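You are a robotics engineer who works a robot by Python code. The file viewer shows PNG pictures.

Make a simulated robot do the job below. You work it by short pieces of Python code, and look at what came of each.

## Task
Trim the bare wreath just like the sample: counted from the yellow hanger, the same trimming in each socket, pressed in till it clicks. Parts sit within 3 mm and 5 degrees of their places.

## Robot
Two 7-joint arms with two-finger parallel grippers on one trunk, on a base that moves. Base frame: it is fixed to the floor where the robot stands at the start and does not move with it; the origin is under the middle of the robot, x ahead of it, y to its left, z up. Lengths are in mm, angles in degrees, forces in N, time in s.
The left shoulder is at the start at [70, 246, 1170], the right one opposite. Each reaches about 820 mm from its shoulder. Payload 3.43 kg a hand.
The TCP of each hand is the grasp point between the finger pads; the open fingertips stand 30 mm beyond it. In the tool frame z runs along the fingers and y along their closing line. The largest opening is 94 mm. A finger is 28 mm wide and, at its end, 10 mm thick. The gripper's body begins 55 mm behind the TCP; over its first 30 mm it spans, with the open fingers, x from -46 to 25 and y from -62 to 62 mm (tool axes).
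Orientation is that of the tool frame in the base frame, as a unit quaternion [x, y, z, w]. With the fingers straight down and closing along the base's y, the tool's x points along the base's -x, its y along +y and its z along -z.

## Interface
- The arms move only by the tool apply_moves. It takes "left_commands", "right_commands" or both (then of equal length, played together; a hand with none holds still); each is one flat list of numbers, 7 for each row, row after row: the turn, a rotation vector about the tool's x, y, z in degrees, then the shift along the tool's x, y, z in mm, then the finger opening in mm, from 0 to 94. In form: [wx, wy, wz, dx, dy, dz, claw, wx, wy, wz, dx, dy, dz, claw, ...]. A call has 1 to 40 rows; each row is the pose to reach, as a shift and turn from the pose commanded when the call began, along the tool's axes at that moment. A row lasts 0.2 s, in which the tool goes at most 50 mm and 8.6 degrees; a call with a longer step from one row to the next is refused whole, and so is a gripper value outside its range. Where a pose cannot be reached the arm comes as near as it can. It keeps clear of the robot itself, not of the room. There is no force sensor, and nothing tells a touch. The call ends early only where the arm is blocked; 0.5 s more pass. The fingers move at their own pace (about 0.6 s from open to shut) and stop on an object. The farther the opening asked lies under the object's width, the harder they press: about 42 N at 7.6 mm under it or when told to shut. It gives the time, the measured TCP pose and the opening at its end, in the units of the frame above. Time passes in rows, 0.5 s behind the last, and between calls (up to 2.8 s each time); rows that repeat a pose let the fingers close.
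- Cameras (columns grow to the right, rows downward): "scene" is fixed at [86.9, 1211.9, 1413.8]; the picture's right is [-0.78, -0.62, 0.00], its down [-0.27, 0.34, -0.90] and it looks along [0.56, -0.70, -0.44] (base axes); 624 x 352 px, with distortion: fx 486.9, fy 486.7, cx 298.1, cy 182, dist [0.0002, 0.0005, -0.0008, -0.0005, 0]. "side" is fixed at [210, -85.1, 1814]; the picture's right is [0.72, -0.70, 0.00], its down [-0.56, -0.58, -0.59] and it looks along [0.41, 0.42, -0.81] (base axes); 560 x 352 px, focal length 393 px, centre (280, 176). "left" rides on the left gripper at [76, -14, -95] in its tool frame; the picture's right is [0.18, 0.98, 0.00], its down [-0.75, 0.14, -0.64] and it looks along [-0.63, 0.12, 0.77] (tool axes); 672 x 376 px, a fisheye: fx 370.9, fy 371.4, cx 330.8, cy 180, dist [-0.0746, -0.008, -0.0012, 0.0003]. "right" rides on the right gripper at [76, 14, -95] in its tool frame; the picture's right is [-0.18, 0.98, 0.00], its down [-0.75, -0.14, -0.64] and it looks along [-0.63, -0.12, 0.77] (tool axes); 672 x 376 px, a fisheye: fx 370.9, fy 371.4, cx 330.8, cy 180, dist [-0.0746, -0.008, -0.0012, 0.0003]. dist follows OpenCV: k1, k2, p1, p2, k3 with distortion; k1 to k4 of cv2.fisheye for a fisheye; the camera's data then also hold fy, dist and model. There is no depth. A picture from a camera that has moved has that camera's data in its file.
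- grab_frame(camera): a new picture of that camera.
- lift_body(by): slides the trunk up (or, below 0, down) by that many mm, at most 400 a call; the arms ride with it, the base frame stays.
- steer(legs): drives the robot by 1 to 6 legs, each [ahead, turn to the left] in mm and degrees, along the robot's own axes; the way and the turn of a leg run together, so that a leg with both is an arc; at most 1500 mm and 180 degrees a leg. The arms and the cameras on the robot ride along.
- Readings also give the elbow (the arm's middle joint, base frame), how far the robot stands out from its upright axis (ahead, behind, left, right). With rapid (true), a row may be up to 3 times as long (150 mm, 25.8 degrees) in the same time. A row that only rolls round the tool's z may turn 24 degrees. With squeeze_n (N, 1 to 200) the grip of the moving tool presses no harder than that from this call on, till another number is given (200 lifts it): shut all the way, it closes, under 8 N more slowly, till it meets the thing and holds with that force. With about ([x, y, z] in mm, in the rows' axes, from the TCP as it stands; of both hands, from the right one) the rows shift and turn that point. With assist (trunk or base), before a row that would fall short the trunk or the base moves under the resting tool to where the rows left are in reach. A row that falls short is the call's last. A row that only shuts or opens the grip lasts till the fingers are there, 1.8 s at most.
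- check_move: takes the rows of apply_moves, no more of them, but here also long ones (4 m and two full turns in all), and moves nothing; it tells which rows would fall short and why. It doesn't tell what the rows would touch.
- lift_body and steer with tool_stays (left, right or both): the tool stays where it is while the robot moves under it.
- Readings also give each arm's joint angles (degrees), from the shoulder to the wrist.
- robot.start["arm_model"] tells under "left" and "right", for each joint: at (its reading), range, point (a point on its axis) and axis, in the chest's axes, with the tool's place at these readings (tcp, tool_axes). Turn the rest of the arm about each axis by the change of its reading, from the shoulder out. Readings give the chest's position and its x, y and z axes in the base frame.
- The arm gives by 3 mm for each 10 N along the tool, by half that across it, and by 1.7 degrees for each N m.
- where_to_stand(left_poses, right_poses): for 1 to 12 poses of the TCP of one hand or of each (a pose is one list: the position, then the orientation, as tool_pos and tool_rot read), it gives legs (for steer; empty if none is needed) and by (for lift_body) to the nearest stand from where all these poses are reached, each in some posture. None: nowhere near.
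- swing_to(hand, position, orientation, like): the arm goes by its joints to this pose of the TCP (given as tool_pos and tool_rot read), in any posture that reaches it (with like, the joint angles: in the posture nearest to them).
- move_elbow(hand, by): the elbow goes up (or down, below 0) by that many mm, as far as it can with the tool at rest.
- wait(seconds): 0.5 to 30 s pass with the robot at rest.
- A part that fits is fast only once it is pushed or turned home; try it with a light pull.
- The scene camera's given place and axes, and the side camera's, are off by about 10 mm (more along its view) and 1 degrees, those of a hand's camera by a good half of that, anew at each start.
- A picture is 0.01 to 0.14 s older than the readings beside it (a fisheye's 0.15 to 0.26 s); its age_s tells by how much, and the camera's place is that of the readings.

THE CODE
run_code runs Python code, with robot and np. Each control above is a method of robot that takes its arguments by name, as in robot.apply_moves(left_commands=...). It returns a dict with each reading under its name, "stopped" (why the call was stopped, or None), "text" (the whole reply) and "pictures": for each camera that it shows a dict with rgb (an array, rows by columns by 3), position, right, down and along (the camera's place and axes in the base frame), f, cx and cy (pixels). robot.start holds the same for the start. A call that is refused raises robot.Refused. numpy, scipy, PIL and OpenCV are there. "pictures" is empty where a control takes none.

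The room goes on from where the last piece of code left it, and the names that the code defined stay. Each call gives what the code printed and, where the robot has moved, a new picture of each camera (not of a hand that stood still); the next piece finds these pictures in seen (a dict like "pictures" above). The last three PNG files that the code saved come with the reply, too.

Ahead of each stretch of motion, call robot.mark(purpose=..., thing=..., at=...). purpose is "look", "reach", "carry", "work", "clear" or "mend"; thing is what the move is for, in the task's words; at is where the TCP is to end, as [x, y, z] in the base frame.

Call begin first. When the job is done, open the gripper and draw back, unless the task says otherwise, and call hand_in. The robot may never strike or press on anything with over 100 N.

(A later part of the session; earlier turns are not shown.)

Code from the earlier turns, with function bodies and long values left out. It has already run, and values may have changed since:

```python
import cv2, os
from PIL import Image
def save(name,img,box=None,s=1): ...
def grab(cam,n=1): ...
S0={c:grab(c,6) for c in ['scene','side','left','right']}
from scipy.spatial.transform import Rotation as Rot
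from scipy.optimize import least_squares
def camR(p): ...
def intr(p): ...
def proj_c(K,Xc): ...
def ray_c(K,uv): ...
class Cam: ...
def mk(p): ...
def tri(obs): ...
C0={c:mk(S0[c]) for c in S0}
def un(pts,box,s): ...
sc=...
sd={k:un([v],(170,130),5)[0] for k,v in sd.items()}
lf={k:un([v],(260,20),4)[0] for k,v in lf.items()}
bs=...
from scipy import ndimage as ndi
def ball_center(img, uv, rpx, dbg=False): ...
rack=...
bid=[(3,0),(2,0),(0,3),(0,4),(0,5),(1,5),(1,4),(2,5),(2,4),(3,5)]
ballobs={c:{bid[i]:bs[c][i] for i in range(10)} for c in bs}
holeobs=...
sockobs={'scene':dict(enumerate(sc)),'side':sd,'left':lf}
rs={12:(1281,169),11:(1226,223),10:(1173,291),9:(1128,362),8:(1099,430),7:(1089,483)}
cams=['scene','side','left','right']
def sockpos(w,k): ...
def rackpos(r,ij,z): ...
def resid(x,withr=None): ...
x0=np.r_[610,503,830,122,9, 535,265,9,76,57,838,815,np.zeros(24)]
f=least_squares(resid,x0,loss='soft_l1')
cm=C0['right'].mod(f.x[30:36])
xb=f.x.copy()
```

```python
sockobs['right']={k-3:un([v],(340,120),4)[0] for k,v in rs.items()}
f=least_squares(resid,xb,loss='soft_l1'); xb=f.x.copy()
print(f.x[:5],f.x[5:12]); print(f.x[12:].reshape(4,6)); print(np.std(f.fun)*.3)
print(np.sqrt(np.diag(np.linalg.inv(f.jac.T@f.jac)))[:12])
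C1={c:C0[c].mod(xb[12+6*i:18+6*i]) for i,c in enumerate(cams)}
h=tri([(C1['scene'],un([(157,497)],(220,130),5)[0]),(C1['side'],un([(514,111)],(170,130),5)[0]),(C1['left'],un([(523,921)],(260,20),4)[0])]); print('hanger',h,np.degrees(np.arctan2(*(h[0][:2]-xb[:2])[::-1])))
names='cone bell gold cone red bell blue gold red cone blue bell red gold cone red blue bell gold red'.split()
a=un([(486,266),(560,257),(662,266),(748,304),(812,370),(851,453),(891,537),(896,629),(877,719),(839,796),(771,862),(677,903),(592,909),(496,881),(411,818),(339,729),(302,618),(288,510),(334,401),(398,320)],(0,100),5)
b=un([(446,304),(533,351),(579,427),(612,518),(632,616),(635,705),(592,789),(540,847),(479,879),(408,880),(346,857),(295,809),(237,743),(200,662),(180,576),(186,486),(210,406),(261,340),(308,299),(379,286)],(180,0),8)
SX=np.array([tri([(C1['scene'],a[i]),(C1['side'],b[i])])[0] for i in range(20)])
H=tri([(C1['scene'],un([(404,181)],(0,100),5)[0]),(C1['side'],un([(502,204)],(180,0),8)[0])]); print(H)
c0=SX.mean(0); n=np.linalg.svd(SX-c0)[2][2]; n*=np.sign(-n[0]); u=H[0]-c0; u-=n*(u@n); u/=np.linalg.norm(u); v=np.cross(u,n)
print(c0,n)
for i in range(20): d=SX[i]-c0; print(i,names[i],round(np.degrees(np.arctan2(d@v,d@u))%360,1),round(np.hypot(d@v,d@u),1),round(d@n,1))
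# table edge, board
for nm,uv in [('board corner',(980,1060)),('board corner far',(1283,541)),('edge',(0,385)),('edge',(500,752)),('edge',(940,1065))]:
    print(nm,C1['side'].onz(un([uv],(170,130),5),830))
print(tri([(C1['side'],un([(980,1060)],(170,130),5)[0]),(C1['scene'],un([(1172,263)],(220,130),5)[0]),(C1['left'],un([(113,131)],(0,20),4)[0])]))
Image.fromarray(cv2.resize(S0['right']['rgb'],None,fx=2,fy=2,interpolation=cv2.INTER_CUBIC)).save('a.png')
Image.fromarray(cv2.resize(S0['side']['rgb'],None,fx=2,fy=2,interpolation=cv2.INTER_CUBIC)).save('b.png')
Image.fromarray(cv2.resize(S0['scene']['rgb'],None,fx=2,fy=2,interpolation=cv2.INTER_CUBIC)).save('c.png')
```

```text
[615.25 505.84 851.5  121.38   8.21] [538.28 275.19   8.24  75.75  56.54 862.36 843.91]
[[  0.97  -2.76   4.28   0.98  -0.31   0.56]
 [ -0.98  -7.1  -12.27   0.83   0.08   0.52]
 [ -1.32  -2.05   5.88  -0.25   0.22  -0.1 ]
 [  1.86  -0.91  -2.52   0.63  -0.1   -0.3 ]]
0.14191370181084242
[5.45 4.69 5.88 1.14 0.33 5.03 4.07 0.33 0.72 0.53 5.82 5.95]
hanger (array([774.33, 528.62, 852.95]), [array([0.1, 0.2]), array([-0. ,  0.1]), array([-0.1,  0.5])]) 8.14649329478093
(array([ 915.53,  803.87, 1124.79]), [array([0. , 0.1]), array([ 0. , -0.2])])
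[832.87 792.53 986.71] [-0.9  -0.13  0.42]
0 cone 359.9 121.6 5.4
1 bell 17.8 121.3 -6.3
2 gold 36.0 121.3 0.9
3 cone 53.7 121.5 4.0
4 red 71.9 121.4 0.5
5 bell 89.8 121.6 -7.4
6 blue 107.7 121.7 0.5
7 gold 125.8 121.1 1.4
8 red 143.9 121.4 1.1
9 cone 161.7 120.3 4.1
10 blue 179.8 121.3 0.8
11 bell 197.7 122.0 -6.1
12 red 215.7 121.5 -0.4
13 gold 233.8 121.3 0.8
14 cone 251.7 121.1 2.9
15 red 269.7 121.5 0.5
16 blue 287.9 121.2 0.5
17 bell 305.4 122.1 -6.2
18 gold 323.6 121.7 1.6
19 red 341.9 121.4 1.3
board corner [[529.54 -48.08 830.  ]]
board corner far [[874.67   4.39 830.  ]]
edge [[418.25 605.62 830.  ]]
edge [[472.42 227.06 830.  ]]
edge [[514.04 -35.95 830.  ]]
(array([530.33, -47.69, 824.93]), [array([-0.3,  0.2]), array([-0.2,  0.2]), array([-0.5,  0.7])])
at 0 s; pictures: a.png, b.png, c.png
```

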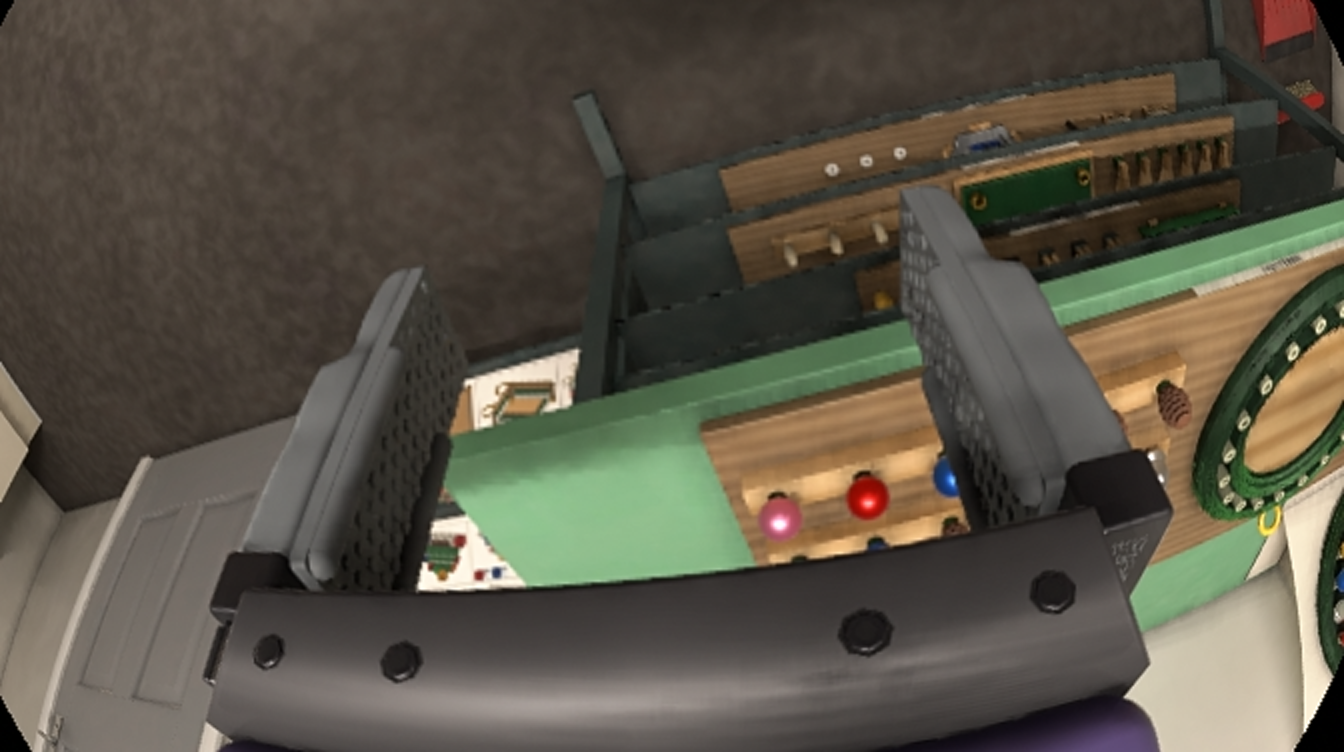

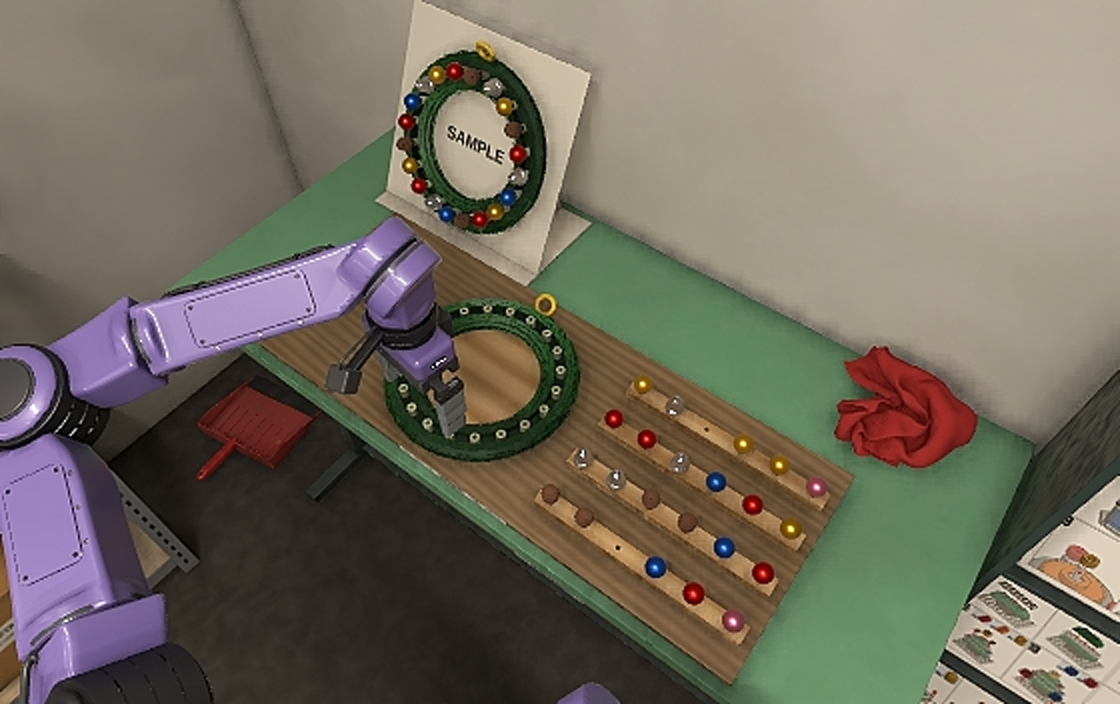

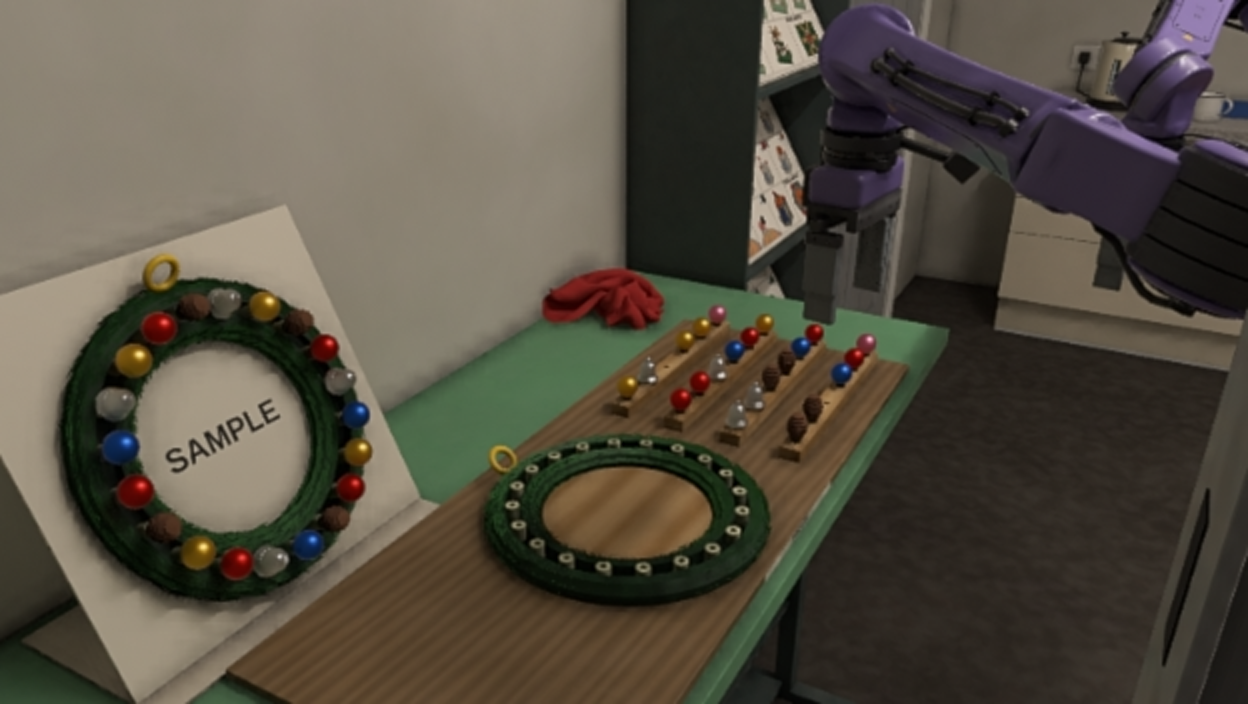

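```python
def Ryaw(psi): return Rot.from_euler('z',psi,degrees=True).as_matrix()@np.diag([-1.,1,-1])
def quat(psi): return Rot.from_matrix(Ryaw(psi)).as_quat().tolist()
AM=robot.start['arm_model']
def fk(q,hand='left',pts=False):
    m=AM[hand]; R=np.eye(3); t=np.zeros(3); Pp=[];Ax=[]
    for i in range(7):
        p=R@np.array(m['point'][i])+t; a=R@np.array(m['axis'][i]); a/=np.linalg.norm(a); Pp.append(p);Ax.append(a)
        Ri=Rot.from_rotvec(a*np.radians(q[i]-m['at'][i])).as_matrix(); R=Ri@R; t=Ri@(t-p)+p
    T=R@np.array(m['tcp'])+t; Rt=R@np.array(m['tool_axes']).T
    return (T,Rt,np.array(Pp),np.array(Ax)) if pts else (T,Rt)
def ik(p,R,q0,hand='left',n=60):
    q=np.array(q0,float); rg=np.array(AM[hand]['range'])
    for it in range(n):
        T,Rt,Pp,Ax=fk(q,hand,True); e=np.r_[p-T,200*Rot.from_matrix(R@Rt.T).as_rotvec()]
        if np.linalg.norm(e)<.05: break
        J=np.vstack([np.cross(Ax,T-Pp).T,200*Ax.T]); e=e*min(1,60/np.linalg.norm(e))
        dq=J.T@np.linalg.solve(J@J.T+25*np.eye(6),e); q=np.clip(q+np.degrees(dq),rg[:,0]+1,rg[:,1]-1)
    T,Rt=fk(q,hand); return q,np.linalg.norm(np.r_[p-T,200*Rot.from_matrix(R@Rt.T).as_rotvec()])
W=xb[:5]; RK=xb[5:12]
poses=[[*rackpos(RK,k,z),*quat(ps)] for k,ps in [((3,4),-90),((2,5),-90),((1,5),-90),((0,0),-90)] for z in (880,)]+[[*sockpos(W,k)[:2],890,*quat(ps)] for k,ps in [(0,-82),(18,-46),(16,-10),(14,-154),(10,-82),(6,-10),(3,-136)]]
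print(robot.where_to_stand(left_poses=poses)['text'])
print('foot R',C1['right'].onz([(585/2,97/2)],20),'leg R',C1['right'].onz([(615/2,180/2)],20),'foot L',C1['side'].onz([(310/2,495/2)],20),C1['side'].onz([(358/2,452/2)],20))
print('edge',C1['right'].onz([(460/2,460/2),(700/2,395/2),(1300/2,228/2)],812))
q0=AM['left']['at']
for dx,dz in [(100,-60),(130,-60),(160,-60),(160,0),(130,0)]:
    ch=np.array([dx,0,1170+dz]); print(dx,dz)
    for p in poses:
        q,e=ik(np.array(p[:3])-ch,Rot.from_quat(p[3:]).as_matrix(),q0); print('  ',np.round(p[:2]),np.round(q),round(e,1),np.round(fk(q,pts=True)[2][3]+ch))
```

```text
legs: [[0.0, 18.4], [237.2, 0.0], [0.0, -18.4]]
by: 0.0
foot R [[ 565.71 -205.03   20.  ]] leg R [[ 722.67 -189.57   20.  ]] foot L [[ 392.93 1014.74   20.  ]] [[ 553.42 1031.16   20.  ]]
edge [[ 544.78 -213.74  812.  ]
 [ 513.66  -43.36  812.  ]
 [ 442.82  431.81  812.  ]]
100 -60
   [796.  84.] [ 86. -16.  36.   3. 112. 106.  70.] 58.7 [ 440.  148. 1067.]
   [729.  17.] [ 96.  -2.  64.  41.  86.  93. 102.] 0.0 [ 458.  207. 1128.]
   [654.   6.] [102.   9.  66.  72.  83.  87. 122.] 0.0 [ 457.  264. 1157.]
   [538. 275.] [120.  64.  49. 119.  70.  86. 114.] 0.0 [ 306.  497. 1167.]
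   [735. 523.] [ 92.  32.  49.  14.  98. 100.  46.] 3.7 [ 428.  380. 1102.]
   [702. 590.] [ 93.  37.  39.  12. 109.  99.  74.] 10.6 [ 414.  404. 1098.]
   [636. 625.] [106.  59.  49.  44.  88.  93. 121.] 0.0 [ 337.  483. 1137.]
   [562. 615.] [130.  78.  36.  73.  74.  94. -13.] 0.0 [ 243.  526. 1141.]
   [495. 489.] [136. 101.  44. 110.  46. 112.  74.] 0.0 [ 162.  535. 1072.]
   [595. 386.] [118.  69.  52. 100.  71.  91. 170.] 0.0 [ 290.  508. 1154.]
   [700. 419.] [109.  48.  52.  65.  86.  88.  28.] 0.0 [ 375.  447. 1160.]
130 -60
   [796.  84.] [94. -1. 63. 30. 87. 96. 89.] 0.0 [ 489.  214. 1115.]
   [729.  17.] [ 99.   4.  65.  57.  85.  90. 111.] 0.0 [ 489.  241. 1144.]
   [654.   6.] [103.  12.  66.  81.  82.  86. 128.] 0.0 [ 484.  280. 1165.]
   [538. 275.] [123.  69.  47. 125.  67.  88. 116.] 0.0 [ 315.  509. 1160.]
   [735. 523.] [102.  47.  53.  42.  90.  93.  60.] 0.0 [ 415.  440. 1138.]
   [702. 590.] [102.  51.  51.  38.  90.  94.  87.] 0.0 [ 398.  458. 1133.]
   [636. 625.] [114.  67.  46.  56.  83.  92. 126.] 0.0 [ 329.  505. 1144.]
   [562. 615.] [137.  88.  36.  80.  62. 101. -14.] 0.0 [ 237.  535. 1115.]
   [495. 489.] [134. 108.  49. 116.  39. 119.  70.] 0.0 [ 163.  528. 1048.]
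   [595. 386.] [122.  75.  50. 107.  67.  94. 171.] 0.0 [ 293.  520. 1145.]
   [700. 419.] [113.  54.  50.  76.  83.  87.  32.] 0.0 [ 379.  469. 1166.]
160 -60
   [796.  84.] [ 98.   8.  64.  51.  86.  91. 101.] 0.0 [ 519.  262. 1138.]
   [729.  17.] [101.   9.  66.  68.  84.  88. 119.] 0.0 [ 517.  264. 1154.]
   [654.   6.] [105.  15.  66.  89.  81.  84. 134.] 0.0 [ 511.  293. 1171.]
   [538. 275.] [125.  74.  45. 132.  63.  91. 117.] 0.0 [ 322.  519. 1150.]
   [735. 523.] [108.  55.  50.  57.  86.  90.  67.] 0.0 [ 411.  470. 1151.]
   [702. 590.] [109.  60.  48.  53.  86.  92.  93.] 0.0 [ 389.  487. 1145.]
   [636. 625.] [121.  75.  43.  66.  76.  93. 128.] 0.0 [ 323.  520. 1141.]
   [562. 615.] [137.  97.  43.  86.  50. 109. -18.] 0.0 [ 235.  536. 1084.]
   [495. 489.] [130. 115.  54. 121.  34. 123.  65.] 0.0 [ 164.  519. 1033.]
   [595. 386.] [125.  81.  48. 114.  62.  97. 171.] 0.2 [ 295.  529. 1132.]
   [700. 419.] [118.  60.  47.  85.  80.  87.  36.] 0.0 [ 383.  487. 1168.]
160 0
   [796.  84.] [ 91.   6.  63.  47.  86.  85. 102.] 0.0 [ 521.  253. 1164.]
   [729.  17.] [ 95.   7.  64.  65.  82.  82. 121.] 0.0 [ 521.  256. 1182.]
   [654.   6.] [ 98.  13.  64.  86.  78.  78. 137.] 0.0 [ 517.  285. 1199.]
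   [538. 275.] [117.  71.  42. 129.  60.  80. 123.] 0.0 [ 342.  513. 1203.]
   [735. 523.] [100.  53.  51.  54.  90.  82.  69.] 0.0 [ 422.  464. 1185.]
   [702. 590.] [100.  58.  49.  50.  92.  83.  95.] 0.0 [ 402.  481. 1182.]
   [636. 625.] [112.  72.  42.  63.  86.  82. 131.] 0.0 [ 338.  516. 1190.]
   [562. 615.] [133.  94.  36.  84.  60.  94. -11.] 0.0 [ 242.  536. 1149.]
   [495. 489.] [127. 115.  47. 119.  38. 108.  73.] 0.0 [ 161.  518. 1094.]
   [595. 386.] [104.  80.  59. 112.  60.  88. 171.] 15.4 [ 305.  527. 1174.]
   [700. 419.] [110.  59.  47.  83.  82.  78.  39.] 0.0 [ 396.  482. 1208.]
130 0
   [796.  84.] [85. -6. 62. 19. 87. 92. 86.] 0.0 [ 483.  190. 1133.]
   [729.  17.] [ 92.   2.  64.  53.  84.  84. 113.] 0.0 [ 491.  232. 1170.]
   [654.   6.] [ 97.  10.  64.  78.  80.  80. 131.] 0.0 [ 489.  272. 1192.]
   [538. 275.] [115.  66.  45. 123.  64.  78. 121.] 0.0 [ 333.  502. 1208.]
   [735. 523.] [94. 44. 54. 38. 94. 86. 61.] 0.0 [ 424.  432. 1167.]
   [702. 590.] [93. 49. 53. 33. 96. 87. 87.] 0.0 [ 409.  448. 1162.]
   [636. 625.] [104.  65.  46.  53.  91.  83. 128.] 0.0 [ 343.  499. 1185.]
   [562. 615.] [128.  84.  33.  78.  73.  86.  -8.] 0.0 [ 251.  532. 1179.]
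   [495. 489.] [129. 107.  42. 114.  44. 104.  77.] 0.0 [ 163.  529. 1112.]
   [595. 386.] [102.  75.  62. 105.  63.  87. 171.] 11.4 [ 302.  519. 1178.]
   [700. 419.] [105.  53.  50.  73.  86.  79.  35.] 0.0 [ 390.  464. 1203.]
at 0 s; pictures: scene, side
```

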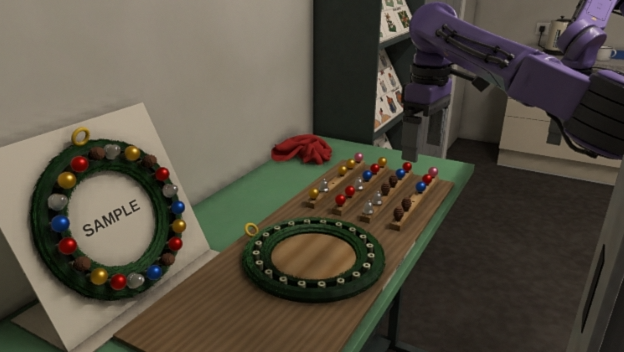

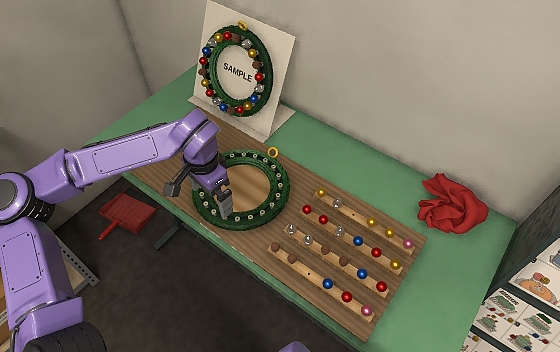

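```python
LOG=[]
def rec(r,tag=''):
    d={k:v for k,v in r.items() if k!='text'}; d['tag']=tag; LOG.append(d); return r
VIEWS=[dict(p=S0['left'],pos=np.array(robot.start['left_tool_pos']),rot=np.array(robot.start['left_tool_rot']),tag='start')]
robot.mark(purpose='reach',thing='trimmings in the racks',at=[629,378,1104])
r=rec(robot.steer(legs=[[180,0]]),'steer'); print(r['text']); print(r['pictures'].keys())
```

```text
t: 1.6
left_tool_pos: [623.3, 376.0, 1106.4]
left_tool_rot: [0.001, 1.0, -0.001, 0.002]
left_finger_gap: 93.8
left_joint angles: [139.7, 74.1, 54.4, 107.1, 63.4, 122.2, 167.9]
left_elbow: [326.5, 517.8, 1239.2]
right_tool_pos: [466.4, -26.6, 1052.4]
right_tool_rot: [0.001, 1.0, 0.0, 0.001]
right_finger_gap: 94.1
right_joint angles: [128.9, 26.2, 74.1, 129.7, 95.1, 84.7, -110.8]
right_elbow: [462.6, -348.6, 1336.0]
trunk travel left (down, up): [-750.0, 90.0]
robot x, y, heading: [170.3, -2.6, 0.0]
stands out: [494.0, 272.0, 589.0, 414.0]
chest position: [173.2, -0.5, 1169.2]
chest axes: [[1.0, -0.0018, 0.0028], [0.0018, 1.0, 0.0], [-0.0028, 0.0001, 1.0]]
dict_keys([])
at 2 s; pictures: scene, right, left, side
```

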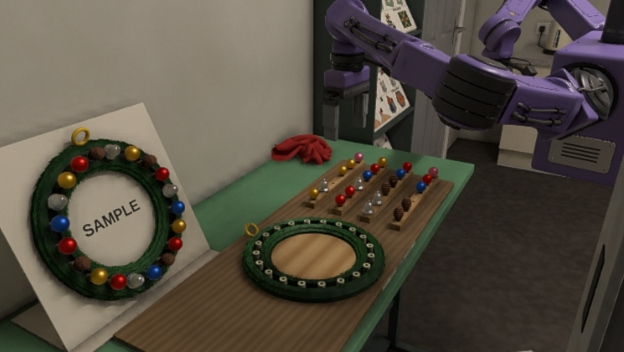

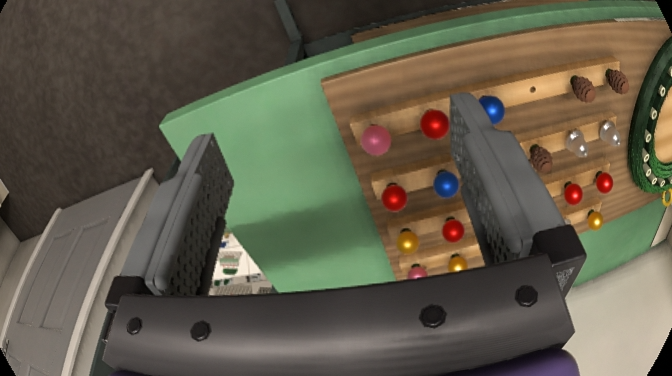

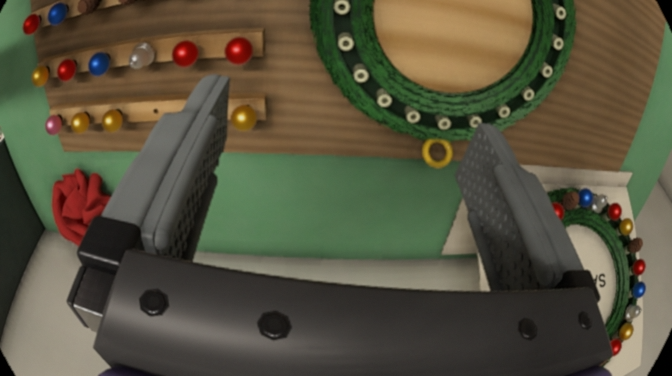

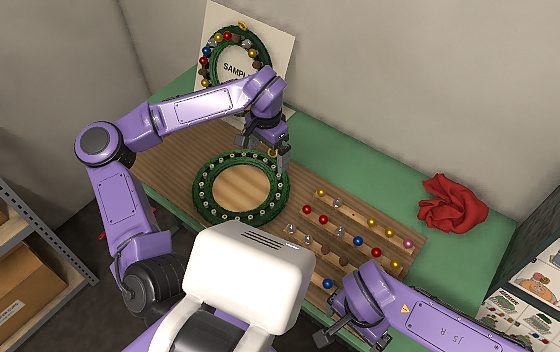

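```python
def samp(im,uv):
    sh=uv.shape[:-1]; uv=uv.reshape(-1,2)
    if im.ndim==2: return ndi.map_coordinates(im,[uv[:,1],uv[:,0]],order=1,mode='nearest').reshape(sh)
    return np.stack([ndi.map_coordinates(im[...,c],[uv[:,1],uv[:,0]],order=1,mode='nearest') for c in range(3)],-1).reshape(*sh,3)
def rect(cam,img,X,half=12,step=.1):
    g=np.arange(-half,half+1e-6,step); xx,yy=np.meshgrid(g,g)
    Pn=np.stack([X[0]+xx,X[1]-yy,X[2]+0*xx],-1).reshape(-1,3); uv=cam.proj(Pn).reshape(*xx.shape,2).astype(np.float32)
    return cv2.remap(img,uv[...,0],uv[...,1],cv2.INTER_CUBIC)
def peak(g):
    j=np.clip(np.argmax(g,1),1,g.shape[1]-2); i=np.arange(len(g)); a,b,c=g[i,j-1],g[i,j],g[i,j+1]
    return j+np.clip(.5*(a-c)/np.minimum(a-2*b+c,-1e-9),-1,1),b
def ball_fit(cam,img,X,rad=14.,win=.3):
    im=ndi.gaussian_filter(img.astype(float),(.6,.6,0)); d=X-cam.C; D=np.linalg.norm(d); d=d/D; al=np.arcsin(rad/D)
    A=np.linspace(0,2*np.pi,72,endpoint=False)
    for it in range(4):
        e1=np.cross(d,[0,.3,1]); e1/=np.linalg.norm(e1); e2=np.cross(d,e1); w=win if it<2 else .16
        rr=np.linspace(1-w,1+w,41)*al; u=np.cos(A)[:,None]*e1+np.sin(A)[:,None]*e2
        V=np.cos(rr)[None,:,None]*d+np.sin(rr)[None,:,None]*u[:,None,:]
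        v=samp(im,cam.proj(cam.C+V.reshape(-1,3)).reshape(72,41,2)); g=ndi.gaussian_filter1d(np.linalg.norm(np.gradient(v,axis=1),axis=2),1.5,axis=1)
        j,b=peak(g); r_=np.interp(j,np.arange(41),rr); px=cam.K['f']
        f=least_squares(lambda p:(r_-p[2]-p[0]*np.cos(A)-p[1]*np.sin(A))*px,[0,0,al],loss='cauchy',f_scale=.25,x_scale=.001)
        d=d+f.x[0]*e1+f.x[1]*e2; d/=np.linalg.norm(d)
        if it>0: al=f.x[2]
    return cam.proj(cam.C+d)[0],al,np.mean(abs(f.fun)<.5)
RO,RI=6.5,2.7
def sock_fit(cam,img,X,search=5):
    im=ndi.gaussian_filter(img.astype(float).mean(2),.4); X=np.array(X,float)
    if search:
        st=.25; R_=rect(cam,im.astype(np.float32),X,9+search,st); g=np.arange(-9,9+1e-6,st); rr=np.hypot(*np.meshgrid(g,g))
        T=ndi.gaussian_filter(((rr>RI)&(rr<RO)).astype(np.float32),2); m=cv2.matchTemplate(R_,T,cv2.TM_CCOEFF_NORMED); iy,ix=np.unravel_index(m.argmax(),m.shape)
        X[0]+=ix*st-search; X[1]-=iy*st-search; sc_=m.max()
    else: sc_=1
    A=np.linspace(0,2*np.pi,48,endpoint=False); u=np.stack([np.cos(A),np.sin(A),0*A],1)
    for it in range(3):
        out=[]
        for r0,r1,sg in [(.8,4.5,1),(4.8,8.8,-1)]:
            rr=np.linspace(r0,r1,41); v=samp(im,cam.proj((X+rr[None,:,None]*u[:,None,:]).reshape(-1,3)).reshape(48,41,2))
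            j,b=peak(ndi.gaussian_filter1d(sg*np.gradient(v,axis=1),3,axis=1)); out.append(np.interp(j,np.arange(41),rr))
        c,s=np.cos(A),np.sin(A)
        f=least_squares(lambda p:np.concatenate([out[i]-p[2+i]-p[0]*c-p[1]*s-p[4+2*i]*np.cos(2*A)-p[5+2*i]*np.sin(2*A) for i in (0,1)]),[0,0,RI,RO,0,0,0,0],loss='cauchy',f_scale=.25)
        X[:2]+=f.x[:2]
    return cam.proj(X)[0],sc_,f.x[2:4],np.mean(abs(f.fun)<.4)
def hole_fit(cam,img,X,search=4):
    im=ndi.gaussian_filter(img.astype(float).mean(2),.4); X=np.array(X,float); st=.1
    R_=rect(cam,im.astype(np.float32),X,5+search,st); g=np.arange(-5,5+1e-6,st); rr=np.hypot(*np.meshgrid(g,g))
    T=ndi.gaussian_filter((rr>2.6).astype(np.float32),5); m=cv2.matchTemplate(R_,T,cv2.TM_CCOEFF_NORMED); iy,ix=np.unravel_index(m.argmax(),m.shape)
    X[0]+=ix*st-search; X[1]-=iy*st-search
    return cam.proj(X)[0],m.max()
S1={c:grab(c,3) for c in ['left','right','side','scene']}
def montage(ims,n=10):
    ims=list(ims); ims+= [np.zeros_like(ims[0])]*((-len(ims))%n); return np.vstack([np.hstack(ims[i:i+n]) for i in range(0,len(ims),n)])
rows=[]
for nm,p in [('left',S0['left']),('left',S1['left']),('scene',S0['scene']),('side',S1['side'])]:
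    cm=mk(p).mod(xb[12+6*cams.index(nm):][:6]); ims=[]
    for k in range(20):
        X=sockpos(W,k); uv,s_,rr,q=sock_fit(cm,p['rgb'],X); X2=cm.onz(uv,X[2])[0]
        if k%2==0: print(nm,k,(X2-X)[:2],round(s_,2),rr,round(q,2))
        t=rect(cm,p['rgb'],X2,12,.2); cv2.circle(t,(60,60),32,(255,0,0),1); ims.append(t)
    rows.append(montage(ims))
Image.fromarray(np.vstack(rows)).save('a.png')
save('b.png',S1['right']['rgb'],(470,40,672,240),6)
```

```text
left 0 [0.72 0.57] 0.74 [2.18 7.82] 0.6
left 2 [0.28 0.05] 0.76 [2.47 7.78] 0.71
left 4 [ 0.56 -0.19] 0.86 [2.52 7.46] 0.85
left 6 [0.53 0.03] 0.87 [2.8  7.38] 0.89
left 8 [0.21 0.18] 0.88 [2.91 7.29] 0.94
left 10 [0.01 0.21] 0.86 [3.02 7.4 ] 0.93
left 12 [-0.01  0.32] 0.85 [2.93 7.42] 0.78
left 14 [-0.66 -0.54] 0.48 [3.79 8.09] 0.57
left 16 [ 4.98 -6.54] 0.35 [3.03 7.5 ] 0.65
left 18 [0.48 0.58] 0.68 [2.32 7.88] 0.67
left 0 [-4.9   2.99] 0.84 [2.9  7.44] 0.84
left 2 [-5.17  2.05] 0.83 [2.95 7.55] 0.9
left 4 [-5.93  1.35] 0.78 [3.02 7.37] 0.94
left 6 [-4.26  1.09] 0.0 [1.76 7.92] 0.6
left 8 [-5.26  4.87] 0.0 [1.72 5.74] 0.47
left 10 [-4.9   4.55] 0.0 [2.63 7.7 ] 0.45
left 12 [-5.46  6.81] 0.0 [3.69 8.75] 0.66
left 14 [-7.04  3.31] 0.54 [2.79 7.49] 0.93
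left 16 [-6.25  3.83] 0.66 [2.59 7.4 ] 0.88
left 18 [-5.57  3.8 ] 0.78 [2.63 7.42] 0.86
scene 0 [ 0.75 -0.94] 0.78 [2.28 7.81] 0.71
scene 2 [ 1.4  -0.89] 0.63 [2.84 7.88] 0.62
scene 4 [ 0.87 -0.3 ] 0.75 [2.25 7.9 ] 0.58
scene 6 [ 0.3  -0.14] 0.75 [1.86 8.2 ] 0.59
scene 8 [ 0.11 -0.55] 0.83 [2.15 7.62] 0.62
scene 10 [ 0.64 -0.31] 0.8 [2.88 7.83] 0.67
scene 12 [ 0.59 -0.43] 0.8 [1.84 7.45] 0.51
scene 14 [ 0.89 -0.61] 0.77 [2.68 7.5 ] 0.73
scene 16 [ 0.97 -0.75] 0.79 [1.66 7.6 ] 0.51
scene 18 [ 1.21 -0.74] 0.86 [2.17 7.27] 0.65
side 0 [0.61 0.32] 0.74 [2.71 7.52] 0.58
side 2 [-0.31 -0.13] 0.77 [1.12 7.66] 0.61
side 4 [0.61 0.37] 0.81 [2.97 6.84] 0.57
side 6 [0.5  0.37] 0.82 [2.68 6.87] 0.66
side 8 [0.69 0.24] 0.67 [1.84 7.26] 0.59
side 10 [ 0.36 -0.59] 0.79 [2.65 7.59] 0.53
side 12 [ 0.78 -0.12] 0.79 [3.16 7.13] 0.62
side 14 [-0.05 -0.11] 0.87 [2.05 7.41] 0.55
side 16 [-0.32 -0.11] 0.66 [2.61 7.8 ] 0.4
side 18 [1.   0.09] 0.82 [2.56 6.99] 0.53
at 2 s; pictures: a.png, b.png
```

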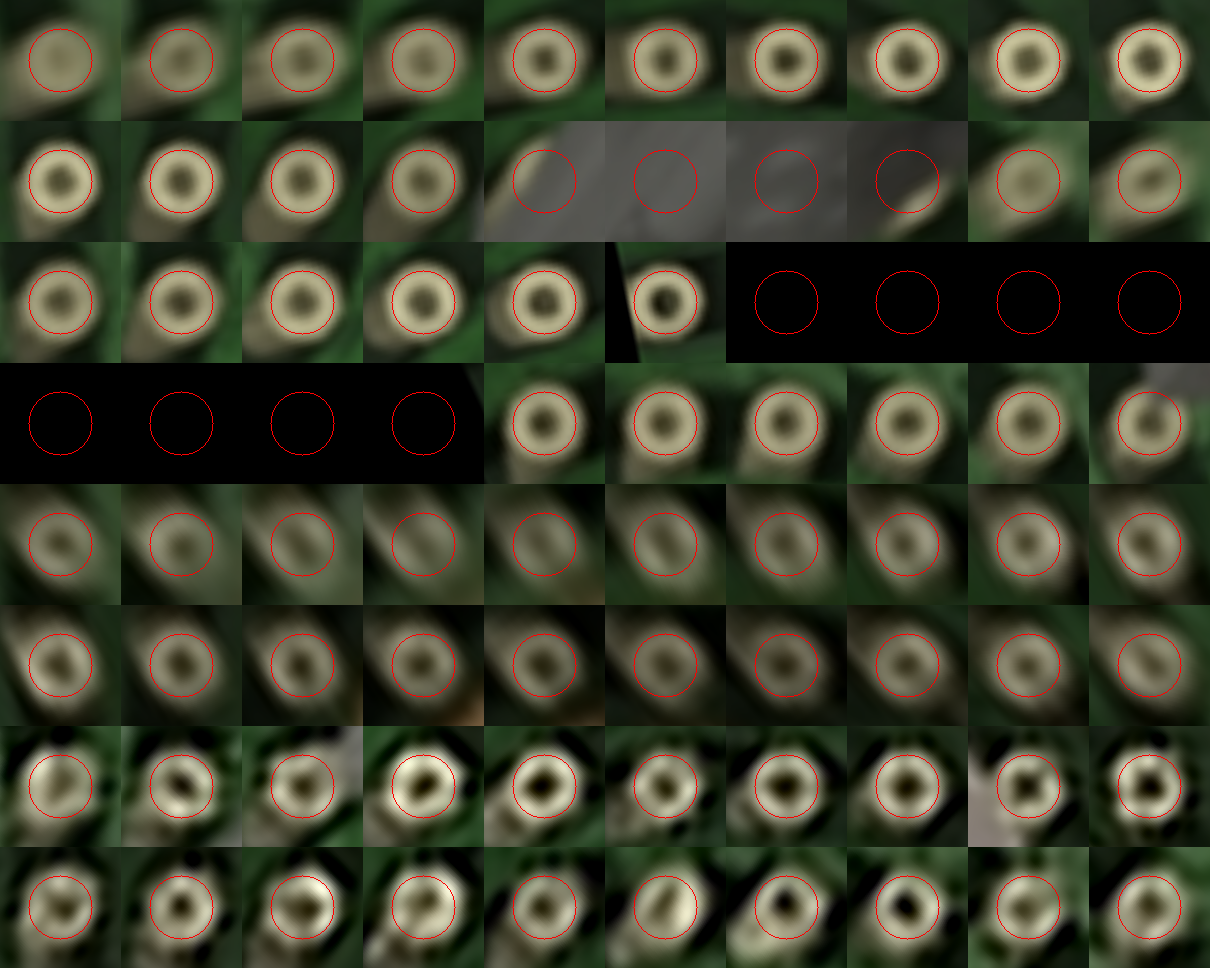

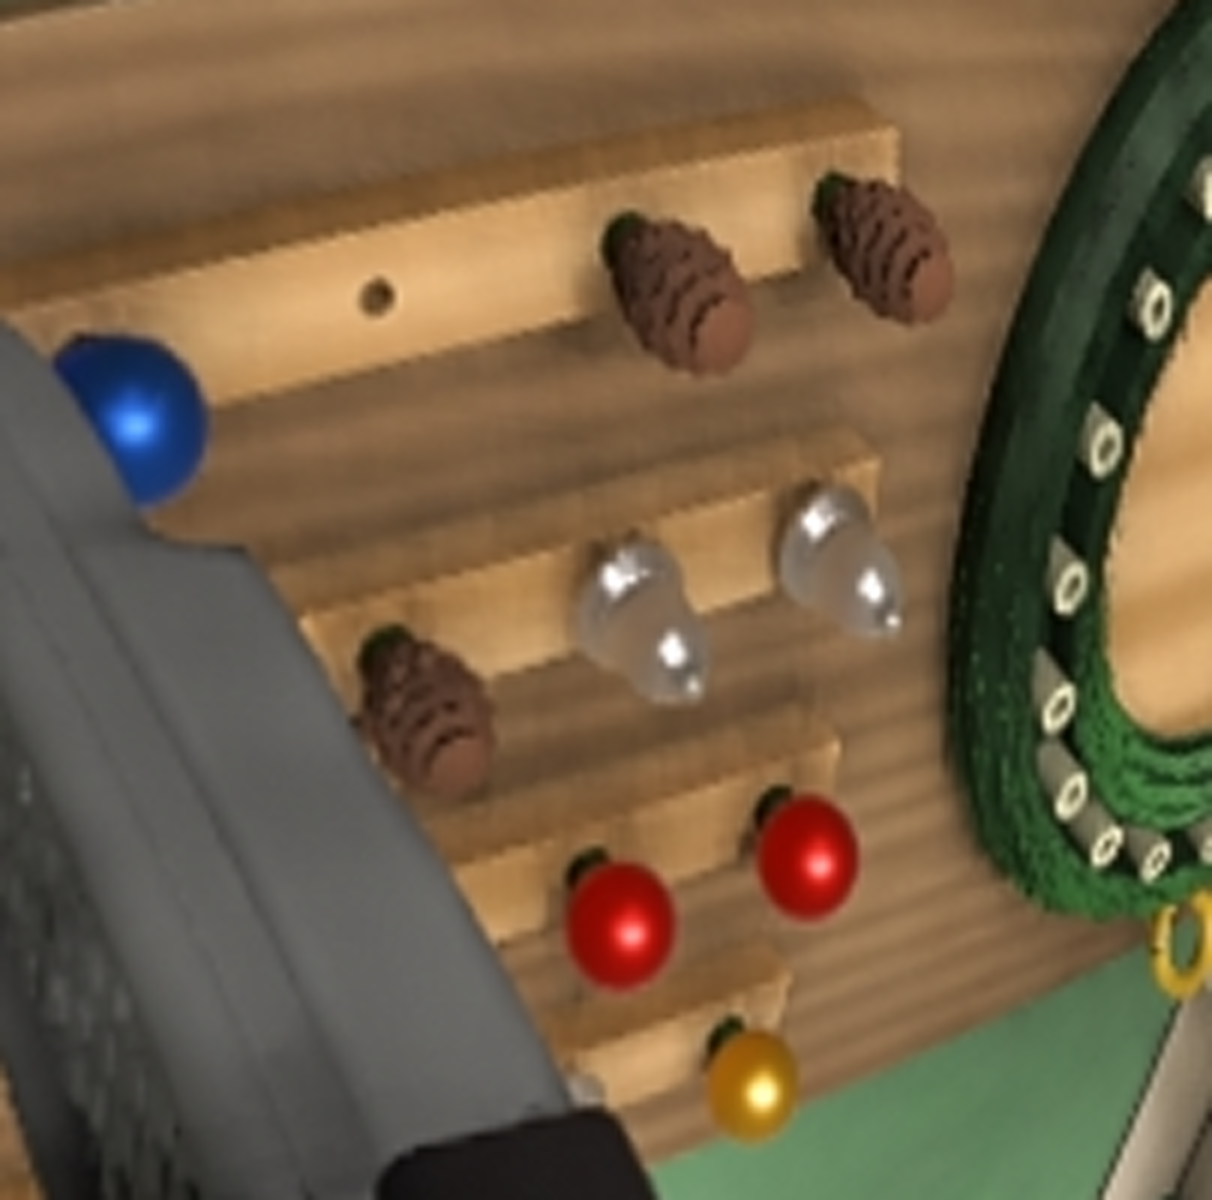

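```python
RO,RI=7.3,3.0
MOUNT={}
for h in ('left','right'):
    p=robot.start['pictures'][h]; Rt=Rot.from_quat(robot.start[h+'_tool_rot']).as_matrix()
    MOUNT[h]=(Rt.T@(p['position']-np.array(robot.start[h+'_tool_pos'])),Rt.T@camR(p)); print(MOUNT[h])
present=dict(rack); filled={}
BALLS=('red','gold','blue','pink'); RB=14.
def inimg(img,uv,m=6): return m<uv[0]<img.shape[1]-m and m<uv[1]<img.shape[0]-m
def colour_ok(img,cam,X,kind):
    d=X-cam.C; d/=np.linalg.norm(d); e1=np.cross(d,[0,.3,1]); e1/=np.linalg.norm(e1); e2=np.cross(d,e1); A=np.linspace(0,2*np.pi,16,endpoint=False)
    v=samp(img.astype(float),cam.proj(X+RB*.78*(np.cos(A)[:,None]*e1+np.sin(A)[:,None]*e2))); r,g,b=(v/(v.sum(1,keepdims=True)+1)).T
    ok={'red':r>.6,'blue':b>.45,'gold':(b<.15)&(g>.3)&(r>.45),'pink':(r>.4)&(b>g)}[kind]; return ok.mean()
def detect(cam,img,Wp,Rk,search=5,far=420):
    ob=[]
    for k in range(20):
        if k in filled: continue
        X=sockpos(Wp,k)
        if not inimg(img,cam.proj(X)[0],10) or (X-cam.C)@cam.R[:,2]<10: continue
        if cam.K['model']=='fisheye' and np.linalg.norm(X-cam.C)>far+120: continue
        uv,s_,rr,q=sock_fit(cam,img,X,search)
        if s_>.68 and q>.5 and 6.5<rr[1]<8.2 and inimg(img,uv,8): ob.append(('s',k,uv))
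    for i in range(4):
        for j in range(6):
            k=(i,j); X=rackpos(Rk,k,Rk[5])
            if not inimg(img,cam.proj(X)[0],4) or (X-cam.C)@cam.R[:,2]<10: continue
            if present.get(k) in BALLS:
                uv,al,q=ball_fit(cam,img,X,RB,.4); D=np.linalg.norm(X-cam.C); Xn=cam.C+cam.ray(uv)[0]*D
                if q>.6 and abs(D*np.sin(al)/RB-1)<.12 and colour_ok(img,cam,Xn,present[k])>.9 and inimg(img,uv,al*cam.K['f']*.9): ob.append(('b',k,uv,al))
            elif k not in present:
                X=rackpos(Rk,k,Rk[6]); uv,s_=hole_fit(cam,img,X,search)
                if s_>.75 and inimg(img,uv,8): ob.append(('h',k,uv))
    return ob
VW=[]
def addview(nm,p,ob,tag=''): VW.append(dict(cam=nm,c0=mk(p),img=p['rgb'],ob=ob,tag=tag,d=np.zeros(6),R=None))
G=dict(W=xb[:5].copy(),RK=xb[5:12].copy(),RB=14.,M={c:xb[12+6*i:18+6*i].copy() for i,c in enumerate(cams)})
def tool_of(cam0,h):
    Rt=cam0.R@MOUNT[h][1].T; return cam0.C-Rt@MOUNT[h][0],Rt
def viewcam(v,M=None,d=None):
    M=G['M'][v['cam']] if M is None else M; d=v['d'] if d is None else d; cm=v['c0'].mod(M)
    if v['cam'] in MOUNT:
        T,_=tool_of(v['c0'],v['cam']); dR=Rot.from_rotvec(np.radians(d[3:])).as_matrix(); cm=Cam(cm.K,T+d[:3]+dR@(cm.C-T),dR@cm.R)
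    return cm
def obres(cm,ob,Wp,Rk,rb,sig=.25):
    if not ob: return np.zeros(0)
    X=np.array([sockpos(Wp,o[1]) if o[0]=='s' else rackpos(Rk,o[1],Rk[5] if o[0]=='b' else Rk[6]) for o in ob])
    D=np.linalg.norm(X-cm.C,axis=1); s=np.hypot(sig,np.array([.1 if o[0]!='b' else .2 for o in ob])*cm.K['f']/D)
    e=((cm.proj(X)-np.array([o[2] for o in ob]))/s[:,None]).ravel()
    e2=[(np.arcsin(rb/D[i])-o[3])*cm.K['f']/.3 for i,o in enumerate(ob) if o[0]=='b' and cm.K['model']=='fisheye']
    return np.r_[e,e2]
SP,SR=.7,.12
def bundle(pr=True):
    hv=[v for v in VW if v['cam'] in MOUNT]
    x0=np.concatenate([G['W'],G['RK'],[G['RB']]]+[G['M'][c] for c in cams]+[v['d'] for v in hv])
    def res(x):
        out=[]; n=37
        for i,c in enumerate(cams):
            p=x[13+6*i:19+6*i]; s=1 if i<2 else .55; out+=[p[:3]/(10*s),p[3:]/s]
        for v in VW:
            d=np.zeros(6)
            if v['cam'] in MOUNT: d=x[n:n+6]; n+=6; out+=[d[:3]/SP,d[3:]/SR]
            e=obres(viewcam(v,x[13+6*cams.index(v['cam']):][:6],d),v['ob'],x[:5],x[5:12],x[12]); out.append(np.sign(e)*np.sqrt(4*np.log1p(e*e/4)))
        return np.concatenate(out)
    f=least_squares(res,x0); x=f.x
    G['W'],G['RK'],G['RB']=x[:5],x[5:12],x[12]
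    for i,c in enumerate(cams): G['M'][c]=x[13+6*i:19+6*i]
    for i,v in enumerate(hv): v['d']=x[37+6*i:43+6*i]
    sd_=np.sqrt(np.diag(np.linalg.inv(f.jac.T@f.jac)))
    if pr:
        print('W',G['W'],sd_[:5]); print('RK',G['RK'],sd_[5:12],'RB',G['RB'])
        for i,c in enumerate(cams): print(c,G['M'][c],sd_[13+6*i:19+6*i])
        for v in VW: e=obres(viewcam(v),v['ob'],G['W'],G['RK'],G['RB']); print(v['cam'],v['tag'],len(v['ob']),v['d'],round(np.std(e),2))
RB=14.5
for nm,p,t in [('scene',S0['scene'],'0'),('side',S0['side'],'0'),('left',S0['left'],'0'),('right',S0['right'],'0'),('side',S1['side'],'1'),('left',S1['left'],'1'),('right',S1['right'],'1')]:
    addview(nm,p,detect(mk(p).mod(G['M'][nm]),p['rgb'],G['W'],G['RK'],8),t)
bundle(False); RB=G['RB']
for v in VW: v['ob']=detect(viewcam(v),v['img'],G['W'],G['RK'],3)
bundle(); RB=G['RB']
```

```text
(array([ 74.98, -15.24, -94.72]), array([[ 0.19, -0.75, -0.63],
       [ 0.98,  0.14,  0.12],
       [-0.  , -0.64,  0.77]]))
(array([ 76.3,  13.6, -93.5]), array([[-0.19, -0.75, -0.63],
       [ 0.98, -0.14, -0.12],
       [ 0.  , -0.64,  0.77]]))
W [604.44 500.72 864.61 118.3    8.51] [3.75 3.73 3.93 0.54 0.21]
RK [530.54 275.34   8.48  73.91  55.18 874.2  856.98] [3.56 3.52 0.21 0.35 0.26 3.93 3.96] RB 12.886382705521033
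scene [13.84 -9.69 21.9   0.98 -0.38  0.26] [5.09 4.01 5.49 0.09 0.2  0.13]
side [-2.05 -8.38  0.66  0.7  -0.22  0.36] [4.38 4.17 4.57 0.13 0.18 0.18]
left [-3.31 -2.23  2.33 -0.13  0.38 -0.3 ] [3.53 3.5  3.51 0.12 0.16 0.18]
right [ 9.05 -2.08 -4.4   0.31 -0.17 -0.4 ] [3.66 3.58 3.6  0.19 0.18 0.19]
scene 0 23 [0. 0. 0. 0. 0. 0.] 0.64
side 0 26 [0. 0. 0. 0. 0. 0.] 0.33
left 0 23 [-1.45 -0.08  1.44  0.03 -0.07 -0.  ] 0.43
right 0 1 [ 0.48  0.45  0.68  0.07 -0.14  0.04] 0.49
side 1 26 [0. 0. 0. 0. 0. 0.] 0.36
left 1 22 [ 1.46  0.02 -1.49 -0.02  0.06  0.03] 0.49
right 1 12 [-0.52 -0.29 -0.64 -0.09  0.15 -0.04] 0.65
at 2 s; pictures: none, as the robot has not moved
```

```python
for h,sg in (('left',-1),('right',1)):
    al=np.array([-76,-14*sg,0.]); al/=np.linalg.norm(al); Rm=MOUNT[h][1]
    MOUNT[h]=(np.array([76,14*sg,-95.]),Rm)
print([ (v['cam'],tool_of(v['c0'],v['cam'])[0]) for v in VW if v['cam'] in MOUNT])
print(fk(r['left_joint angles'])[0]+r['chest position'])
CMD={'left':dict(p=np.array([623.5,377.0,1104.8]),yaw=0.1,claw=94.),'right':dict(p=np.array([466.0,-26.,1052.]),yaw=0.1,claw=94.)}
def dense(wps,fil):
    wps=[np.array(w,float) for w in wps]; out=[wps[0]]; cur=wps[0]
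    def line(a,b): return [a+(b-a)*t for t in np.linspace(0,1,40)[1:]]
    for i in range(1,len(wps)-1):
        a,b,c=wps[i-1],wps[i],wps[i+1]; r1,r2=fil[i-1] if np.ndim(fil[i-1]) else (fil[i-1],)*2
        l1=np.linalg.norm((b-a)[:3]); l2=np.linalg.norm((c-b)[:3])
        s=b+(a-b)*min(r1/max(l1,1e-6),1 if i==1 else .5); e=b+(c-b)*min(r2/max(l2,1e-6),1 if i==len(wps)-2 else .5)
        out+=line(cur,s); out+=[(1-t)**2*s+2*t*(1-t)*b+t*t*e for t in np.linspace(0,1,40)[1:]]; cur=e
    out+=line(cur,wps[-1]); return np.array(out)
def timed(D,v=46.,w=8.2,start=(.3,.65),end=(.65,.3,.1),n=None):
    du=np.maximum(np.linalg.norm(np.diff(D[:,:3],axis=0),axis=1)/v,abs(np.diff(D[:,3]))/w)+1e-9; u=np.r_[0,np.cumsum(du)]; U=u[-1]
    m=max(0,int(np.ceil(U-sum(start)-sum(end)))) if n is None else n-len(start)-len(end)
    st=np.array(list(start)+[1.]*m+list(end)); s=np.cumsum(st)/st.sum()*U
    return np.stack([np.interp(s,u,D[:,j]) for j in range(5)],1)
def cur(h='left'): c=CMD[h]; return np.r_[c['p'],c['yaw'],c['claw']]
def torows(Pp,h='left'):
    c=CMD[h]; R0=Ryaw(c['yaw']); rows=[]
    for q in Pp: rows+= [0,0,-(q[3]-c['yaw']),*(R0.T@(q[:3]-c['p'])),float(np.clip(q[4],0,94))]
    return [float(x) for x in rows]
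def go(Pp,right=None,tag='',**kw):
    Pp=np.atleast_2d(np.array(Pp,float)); a=dict(left_commands=torows(Pp))
    if right is not None: a['right_commands']=torows(right,'right')
    r=robot.apply_moves(**a,**kw); rec(r,tag)
    CMD['left']=dict(p=Pp[-1,:3].copy(),yaw=Pp[-1,3],claw=Pp[-1,4])
    if right is not None: CMD['right']=dict(p=right[-1,:3].copy(),yaw=right[-1,3],claw=right[-1,4])
    LOG[-1]['cmd']=Pp[-1].copy()
    Rt=Rot.from_quat(r['left_tool_rot']).as_matrix(); e=Rot.from_matrix(Rt@Ryaw(Pp[-1,3]).T).as_rotvec(degrees=True)
    print(tag,'t',r['t'],'cmd',Pp[-1],'err',np.array(r['left_tool_pos'])-Pp[-1,:3],e,'gap',r['left_finger_gap'],'j7',r['left_joint angles'][6],'STOP '+str(r['stopped']) if r['stopped'] else '')
    if r['stopped']: print(r['text']); raise RuntimeError('stopped')
    return r
X=rackpos(G['RK'],(3,0),G['RK'][5]); print(X)
PL=timed(dense([cur(),[X[0],X[1],1010,-50,50],[X[0],X[1],955,-60,46]],[50]))
PR=timed(dense([cur('right'),[410,-230,1060,.1,94]],[]),n=len(PL))
print(PL); 
print(robot.check_move(left_commands=torows(PL),right_commands=torows(PR,'right'))['text'])
```

```text
[('left', array([ 450.02,  376.96, 1103.42])), ('right', array([ 291.1,  -25.6, 1050.6])), ('left', array([ 623.83,  376.36, 1105.16])), ('right', array([ 465.58,  -24.99, 1052.99]))]
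[ 621.81  376.89 1104.01]
[749.84 308.04 874.2 ]
[[ 629.18  373.9  1100.54   -2.15   92.02]
 [ 641.5   367.18 1091.3    -7.04   87.73]
 [ 660.44  356.83 1077.08  -14.55   81.13]
 [ 679.39  346.49 1062.86  -22.06   74.54]
 [ 698.33  336.15 1048.65  -29.57   67.94]
 [ 717.2   325.85 1034.33  -37.09   61.36]
 [ 733.64  316.88 1016.53  -44.6    55.23]
 [ 745.4   310.46  992.04  -52.11   50.  ]
 [ 749.38  308.29  970.87  -57.     47.29]
 [ 749.84  308.04  959.13  -59.25   46.3 ]
 [ 749.84  308.04  955.    -60.     46.  ]]
right hand would fall short: row 5, 6, 7, 8, 9, 10, 11 (row 5: joint 4 at its end (1 is at the shoulder); short by 16.0 mm and 0.0 degrees; the last pose is in reach with the trunk moved by -150.0 mm; with assist the robot looks for a place from which the rows are in reach)
at 2 s; pictures: scene, side
```

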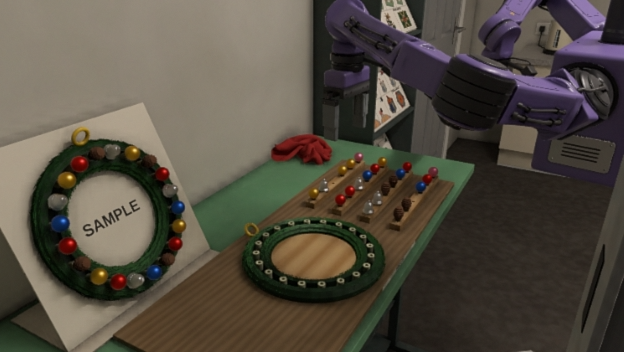

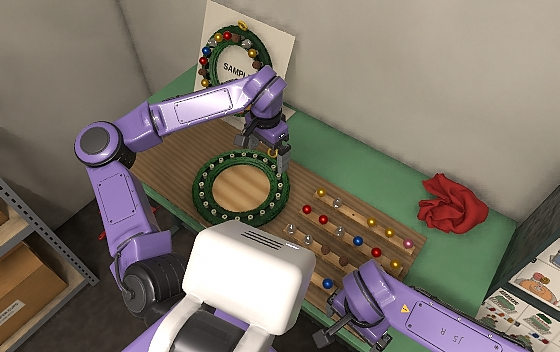

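```python
PR=timed(dense([cur('right'),[530,-200,1040,.1,94]],[]),n=len(PL))
t=robot.check_move(left_commands=torows(PL),right_commands=torows(PR,'right'))['text']; print(t)
if 'short' not in t.replace('no row would fall short',''):
    robot.mark(purpose='reach',thing='gold ball',at=PL[-1,:3].tolist())
    r=go(PL,PR,'hover'); print(r['text'], r['pictures'].keys())
```

```text
every row is in reach
hover t 4.2 cmd [749.84 308.04 955.   -60.    46.  ] err [1.96 0.66 0.6 ] [ 0.02  0.26 -0.26] gap 46.6 j7 122.6 
t: 4.2
left_tool_pos: [751.8, 308.7, 955.6]
left_tool_rot: [0.502, 0.865, -0.001, -0.002]
left_finger_gap: 46.6
left_joint angles: [109.4, 47.3, 57.8, 82.1, 79.6, 89.3, 122.6]
left_elbow: [456.6, 441.6, 1225.3]
right_tool_pos: [533.0, -200.4, 1038.7]
right_tool_rot: [0.001, 1.0, 0.001, -0.001]
right_finger_gap: 94.1
right_joint angles: [139.1, 60.6, 51.7, 135.1, 81.7, 95.0, -143.8]
right_elbow: [369.7, -487.3, 1280.9]
left joints allow a turn about the tool's z of: [290.0, -50.0]
right joints allow a turn about the tool's z of: [320.0, -20.0]
trunk travel left (down, up): [-750.0, 90.0]
robot x, y, heading: [170.3, -2.6, 0.0]
stands out: [630.0, 272.0, 518.0, 559.0]
chest position: [176.5, -0.3, 1170.8]
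chest axes: [[1.0, -0.0018, -0.0004], [0.0018, 1.0, 0.0001], [0.0004, -0.0001, 1.0]] dict_keys([])
at 4 s; pictures: scene, right, left, side
```

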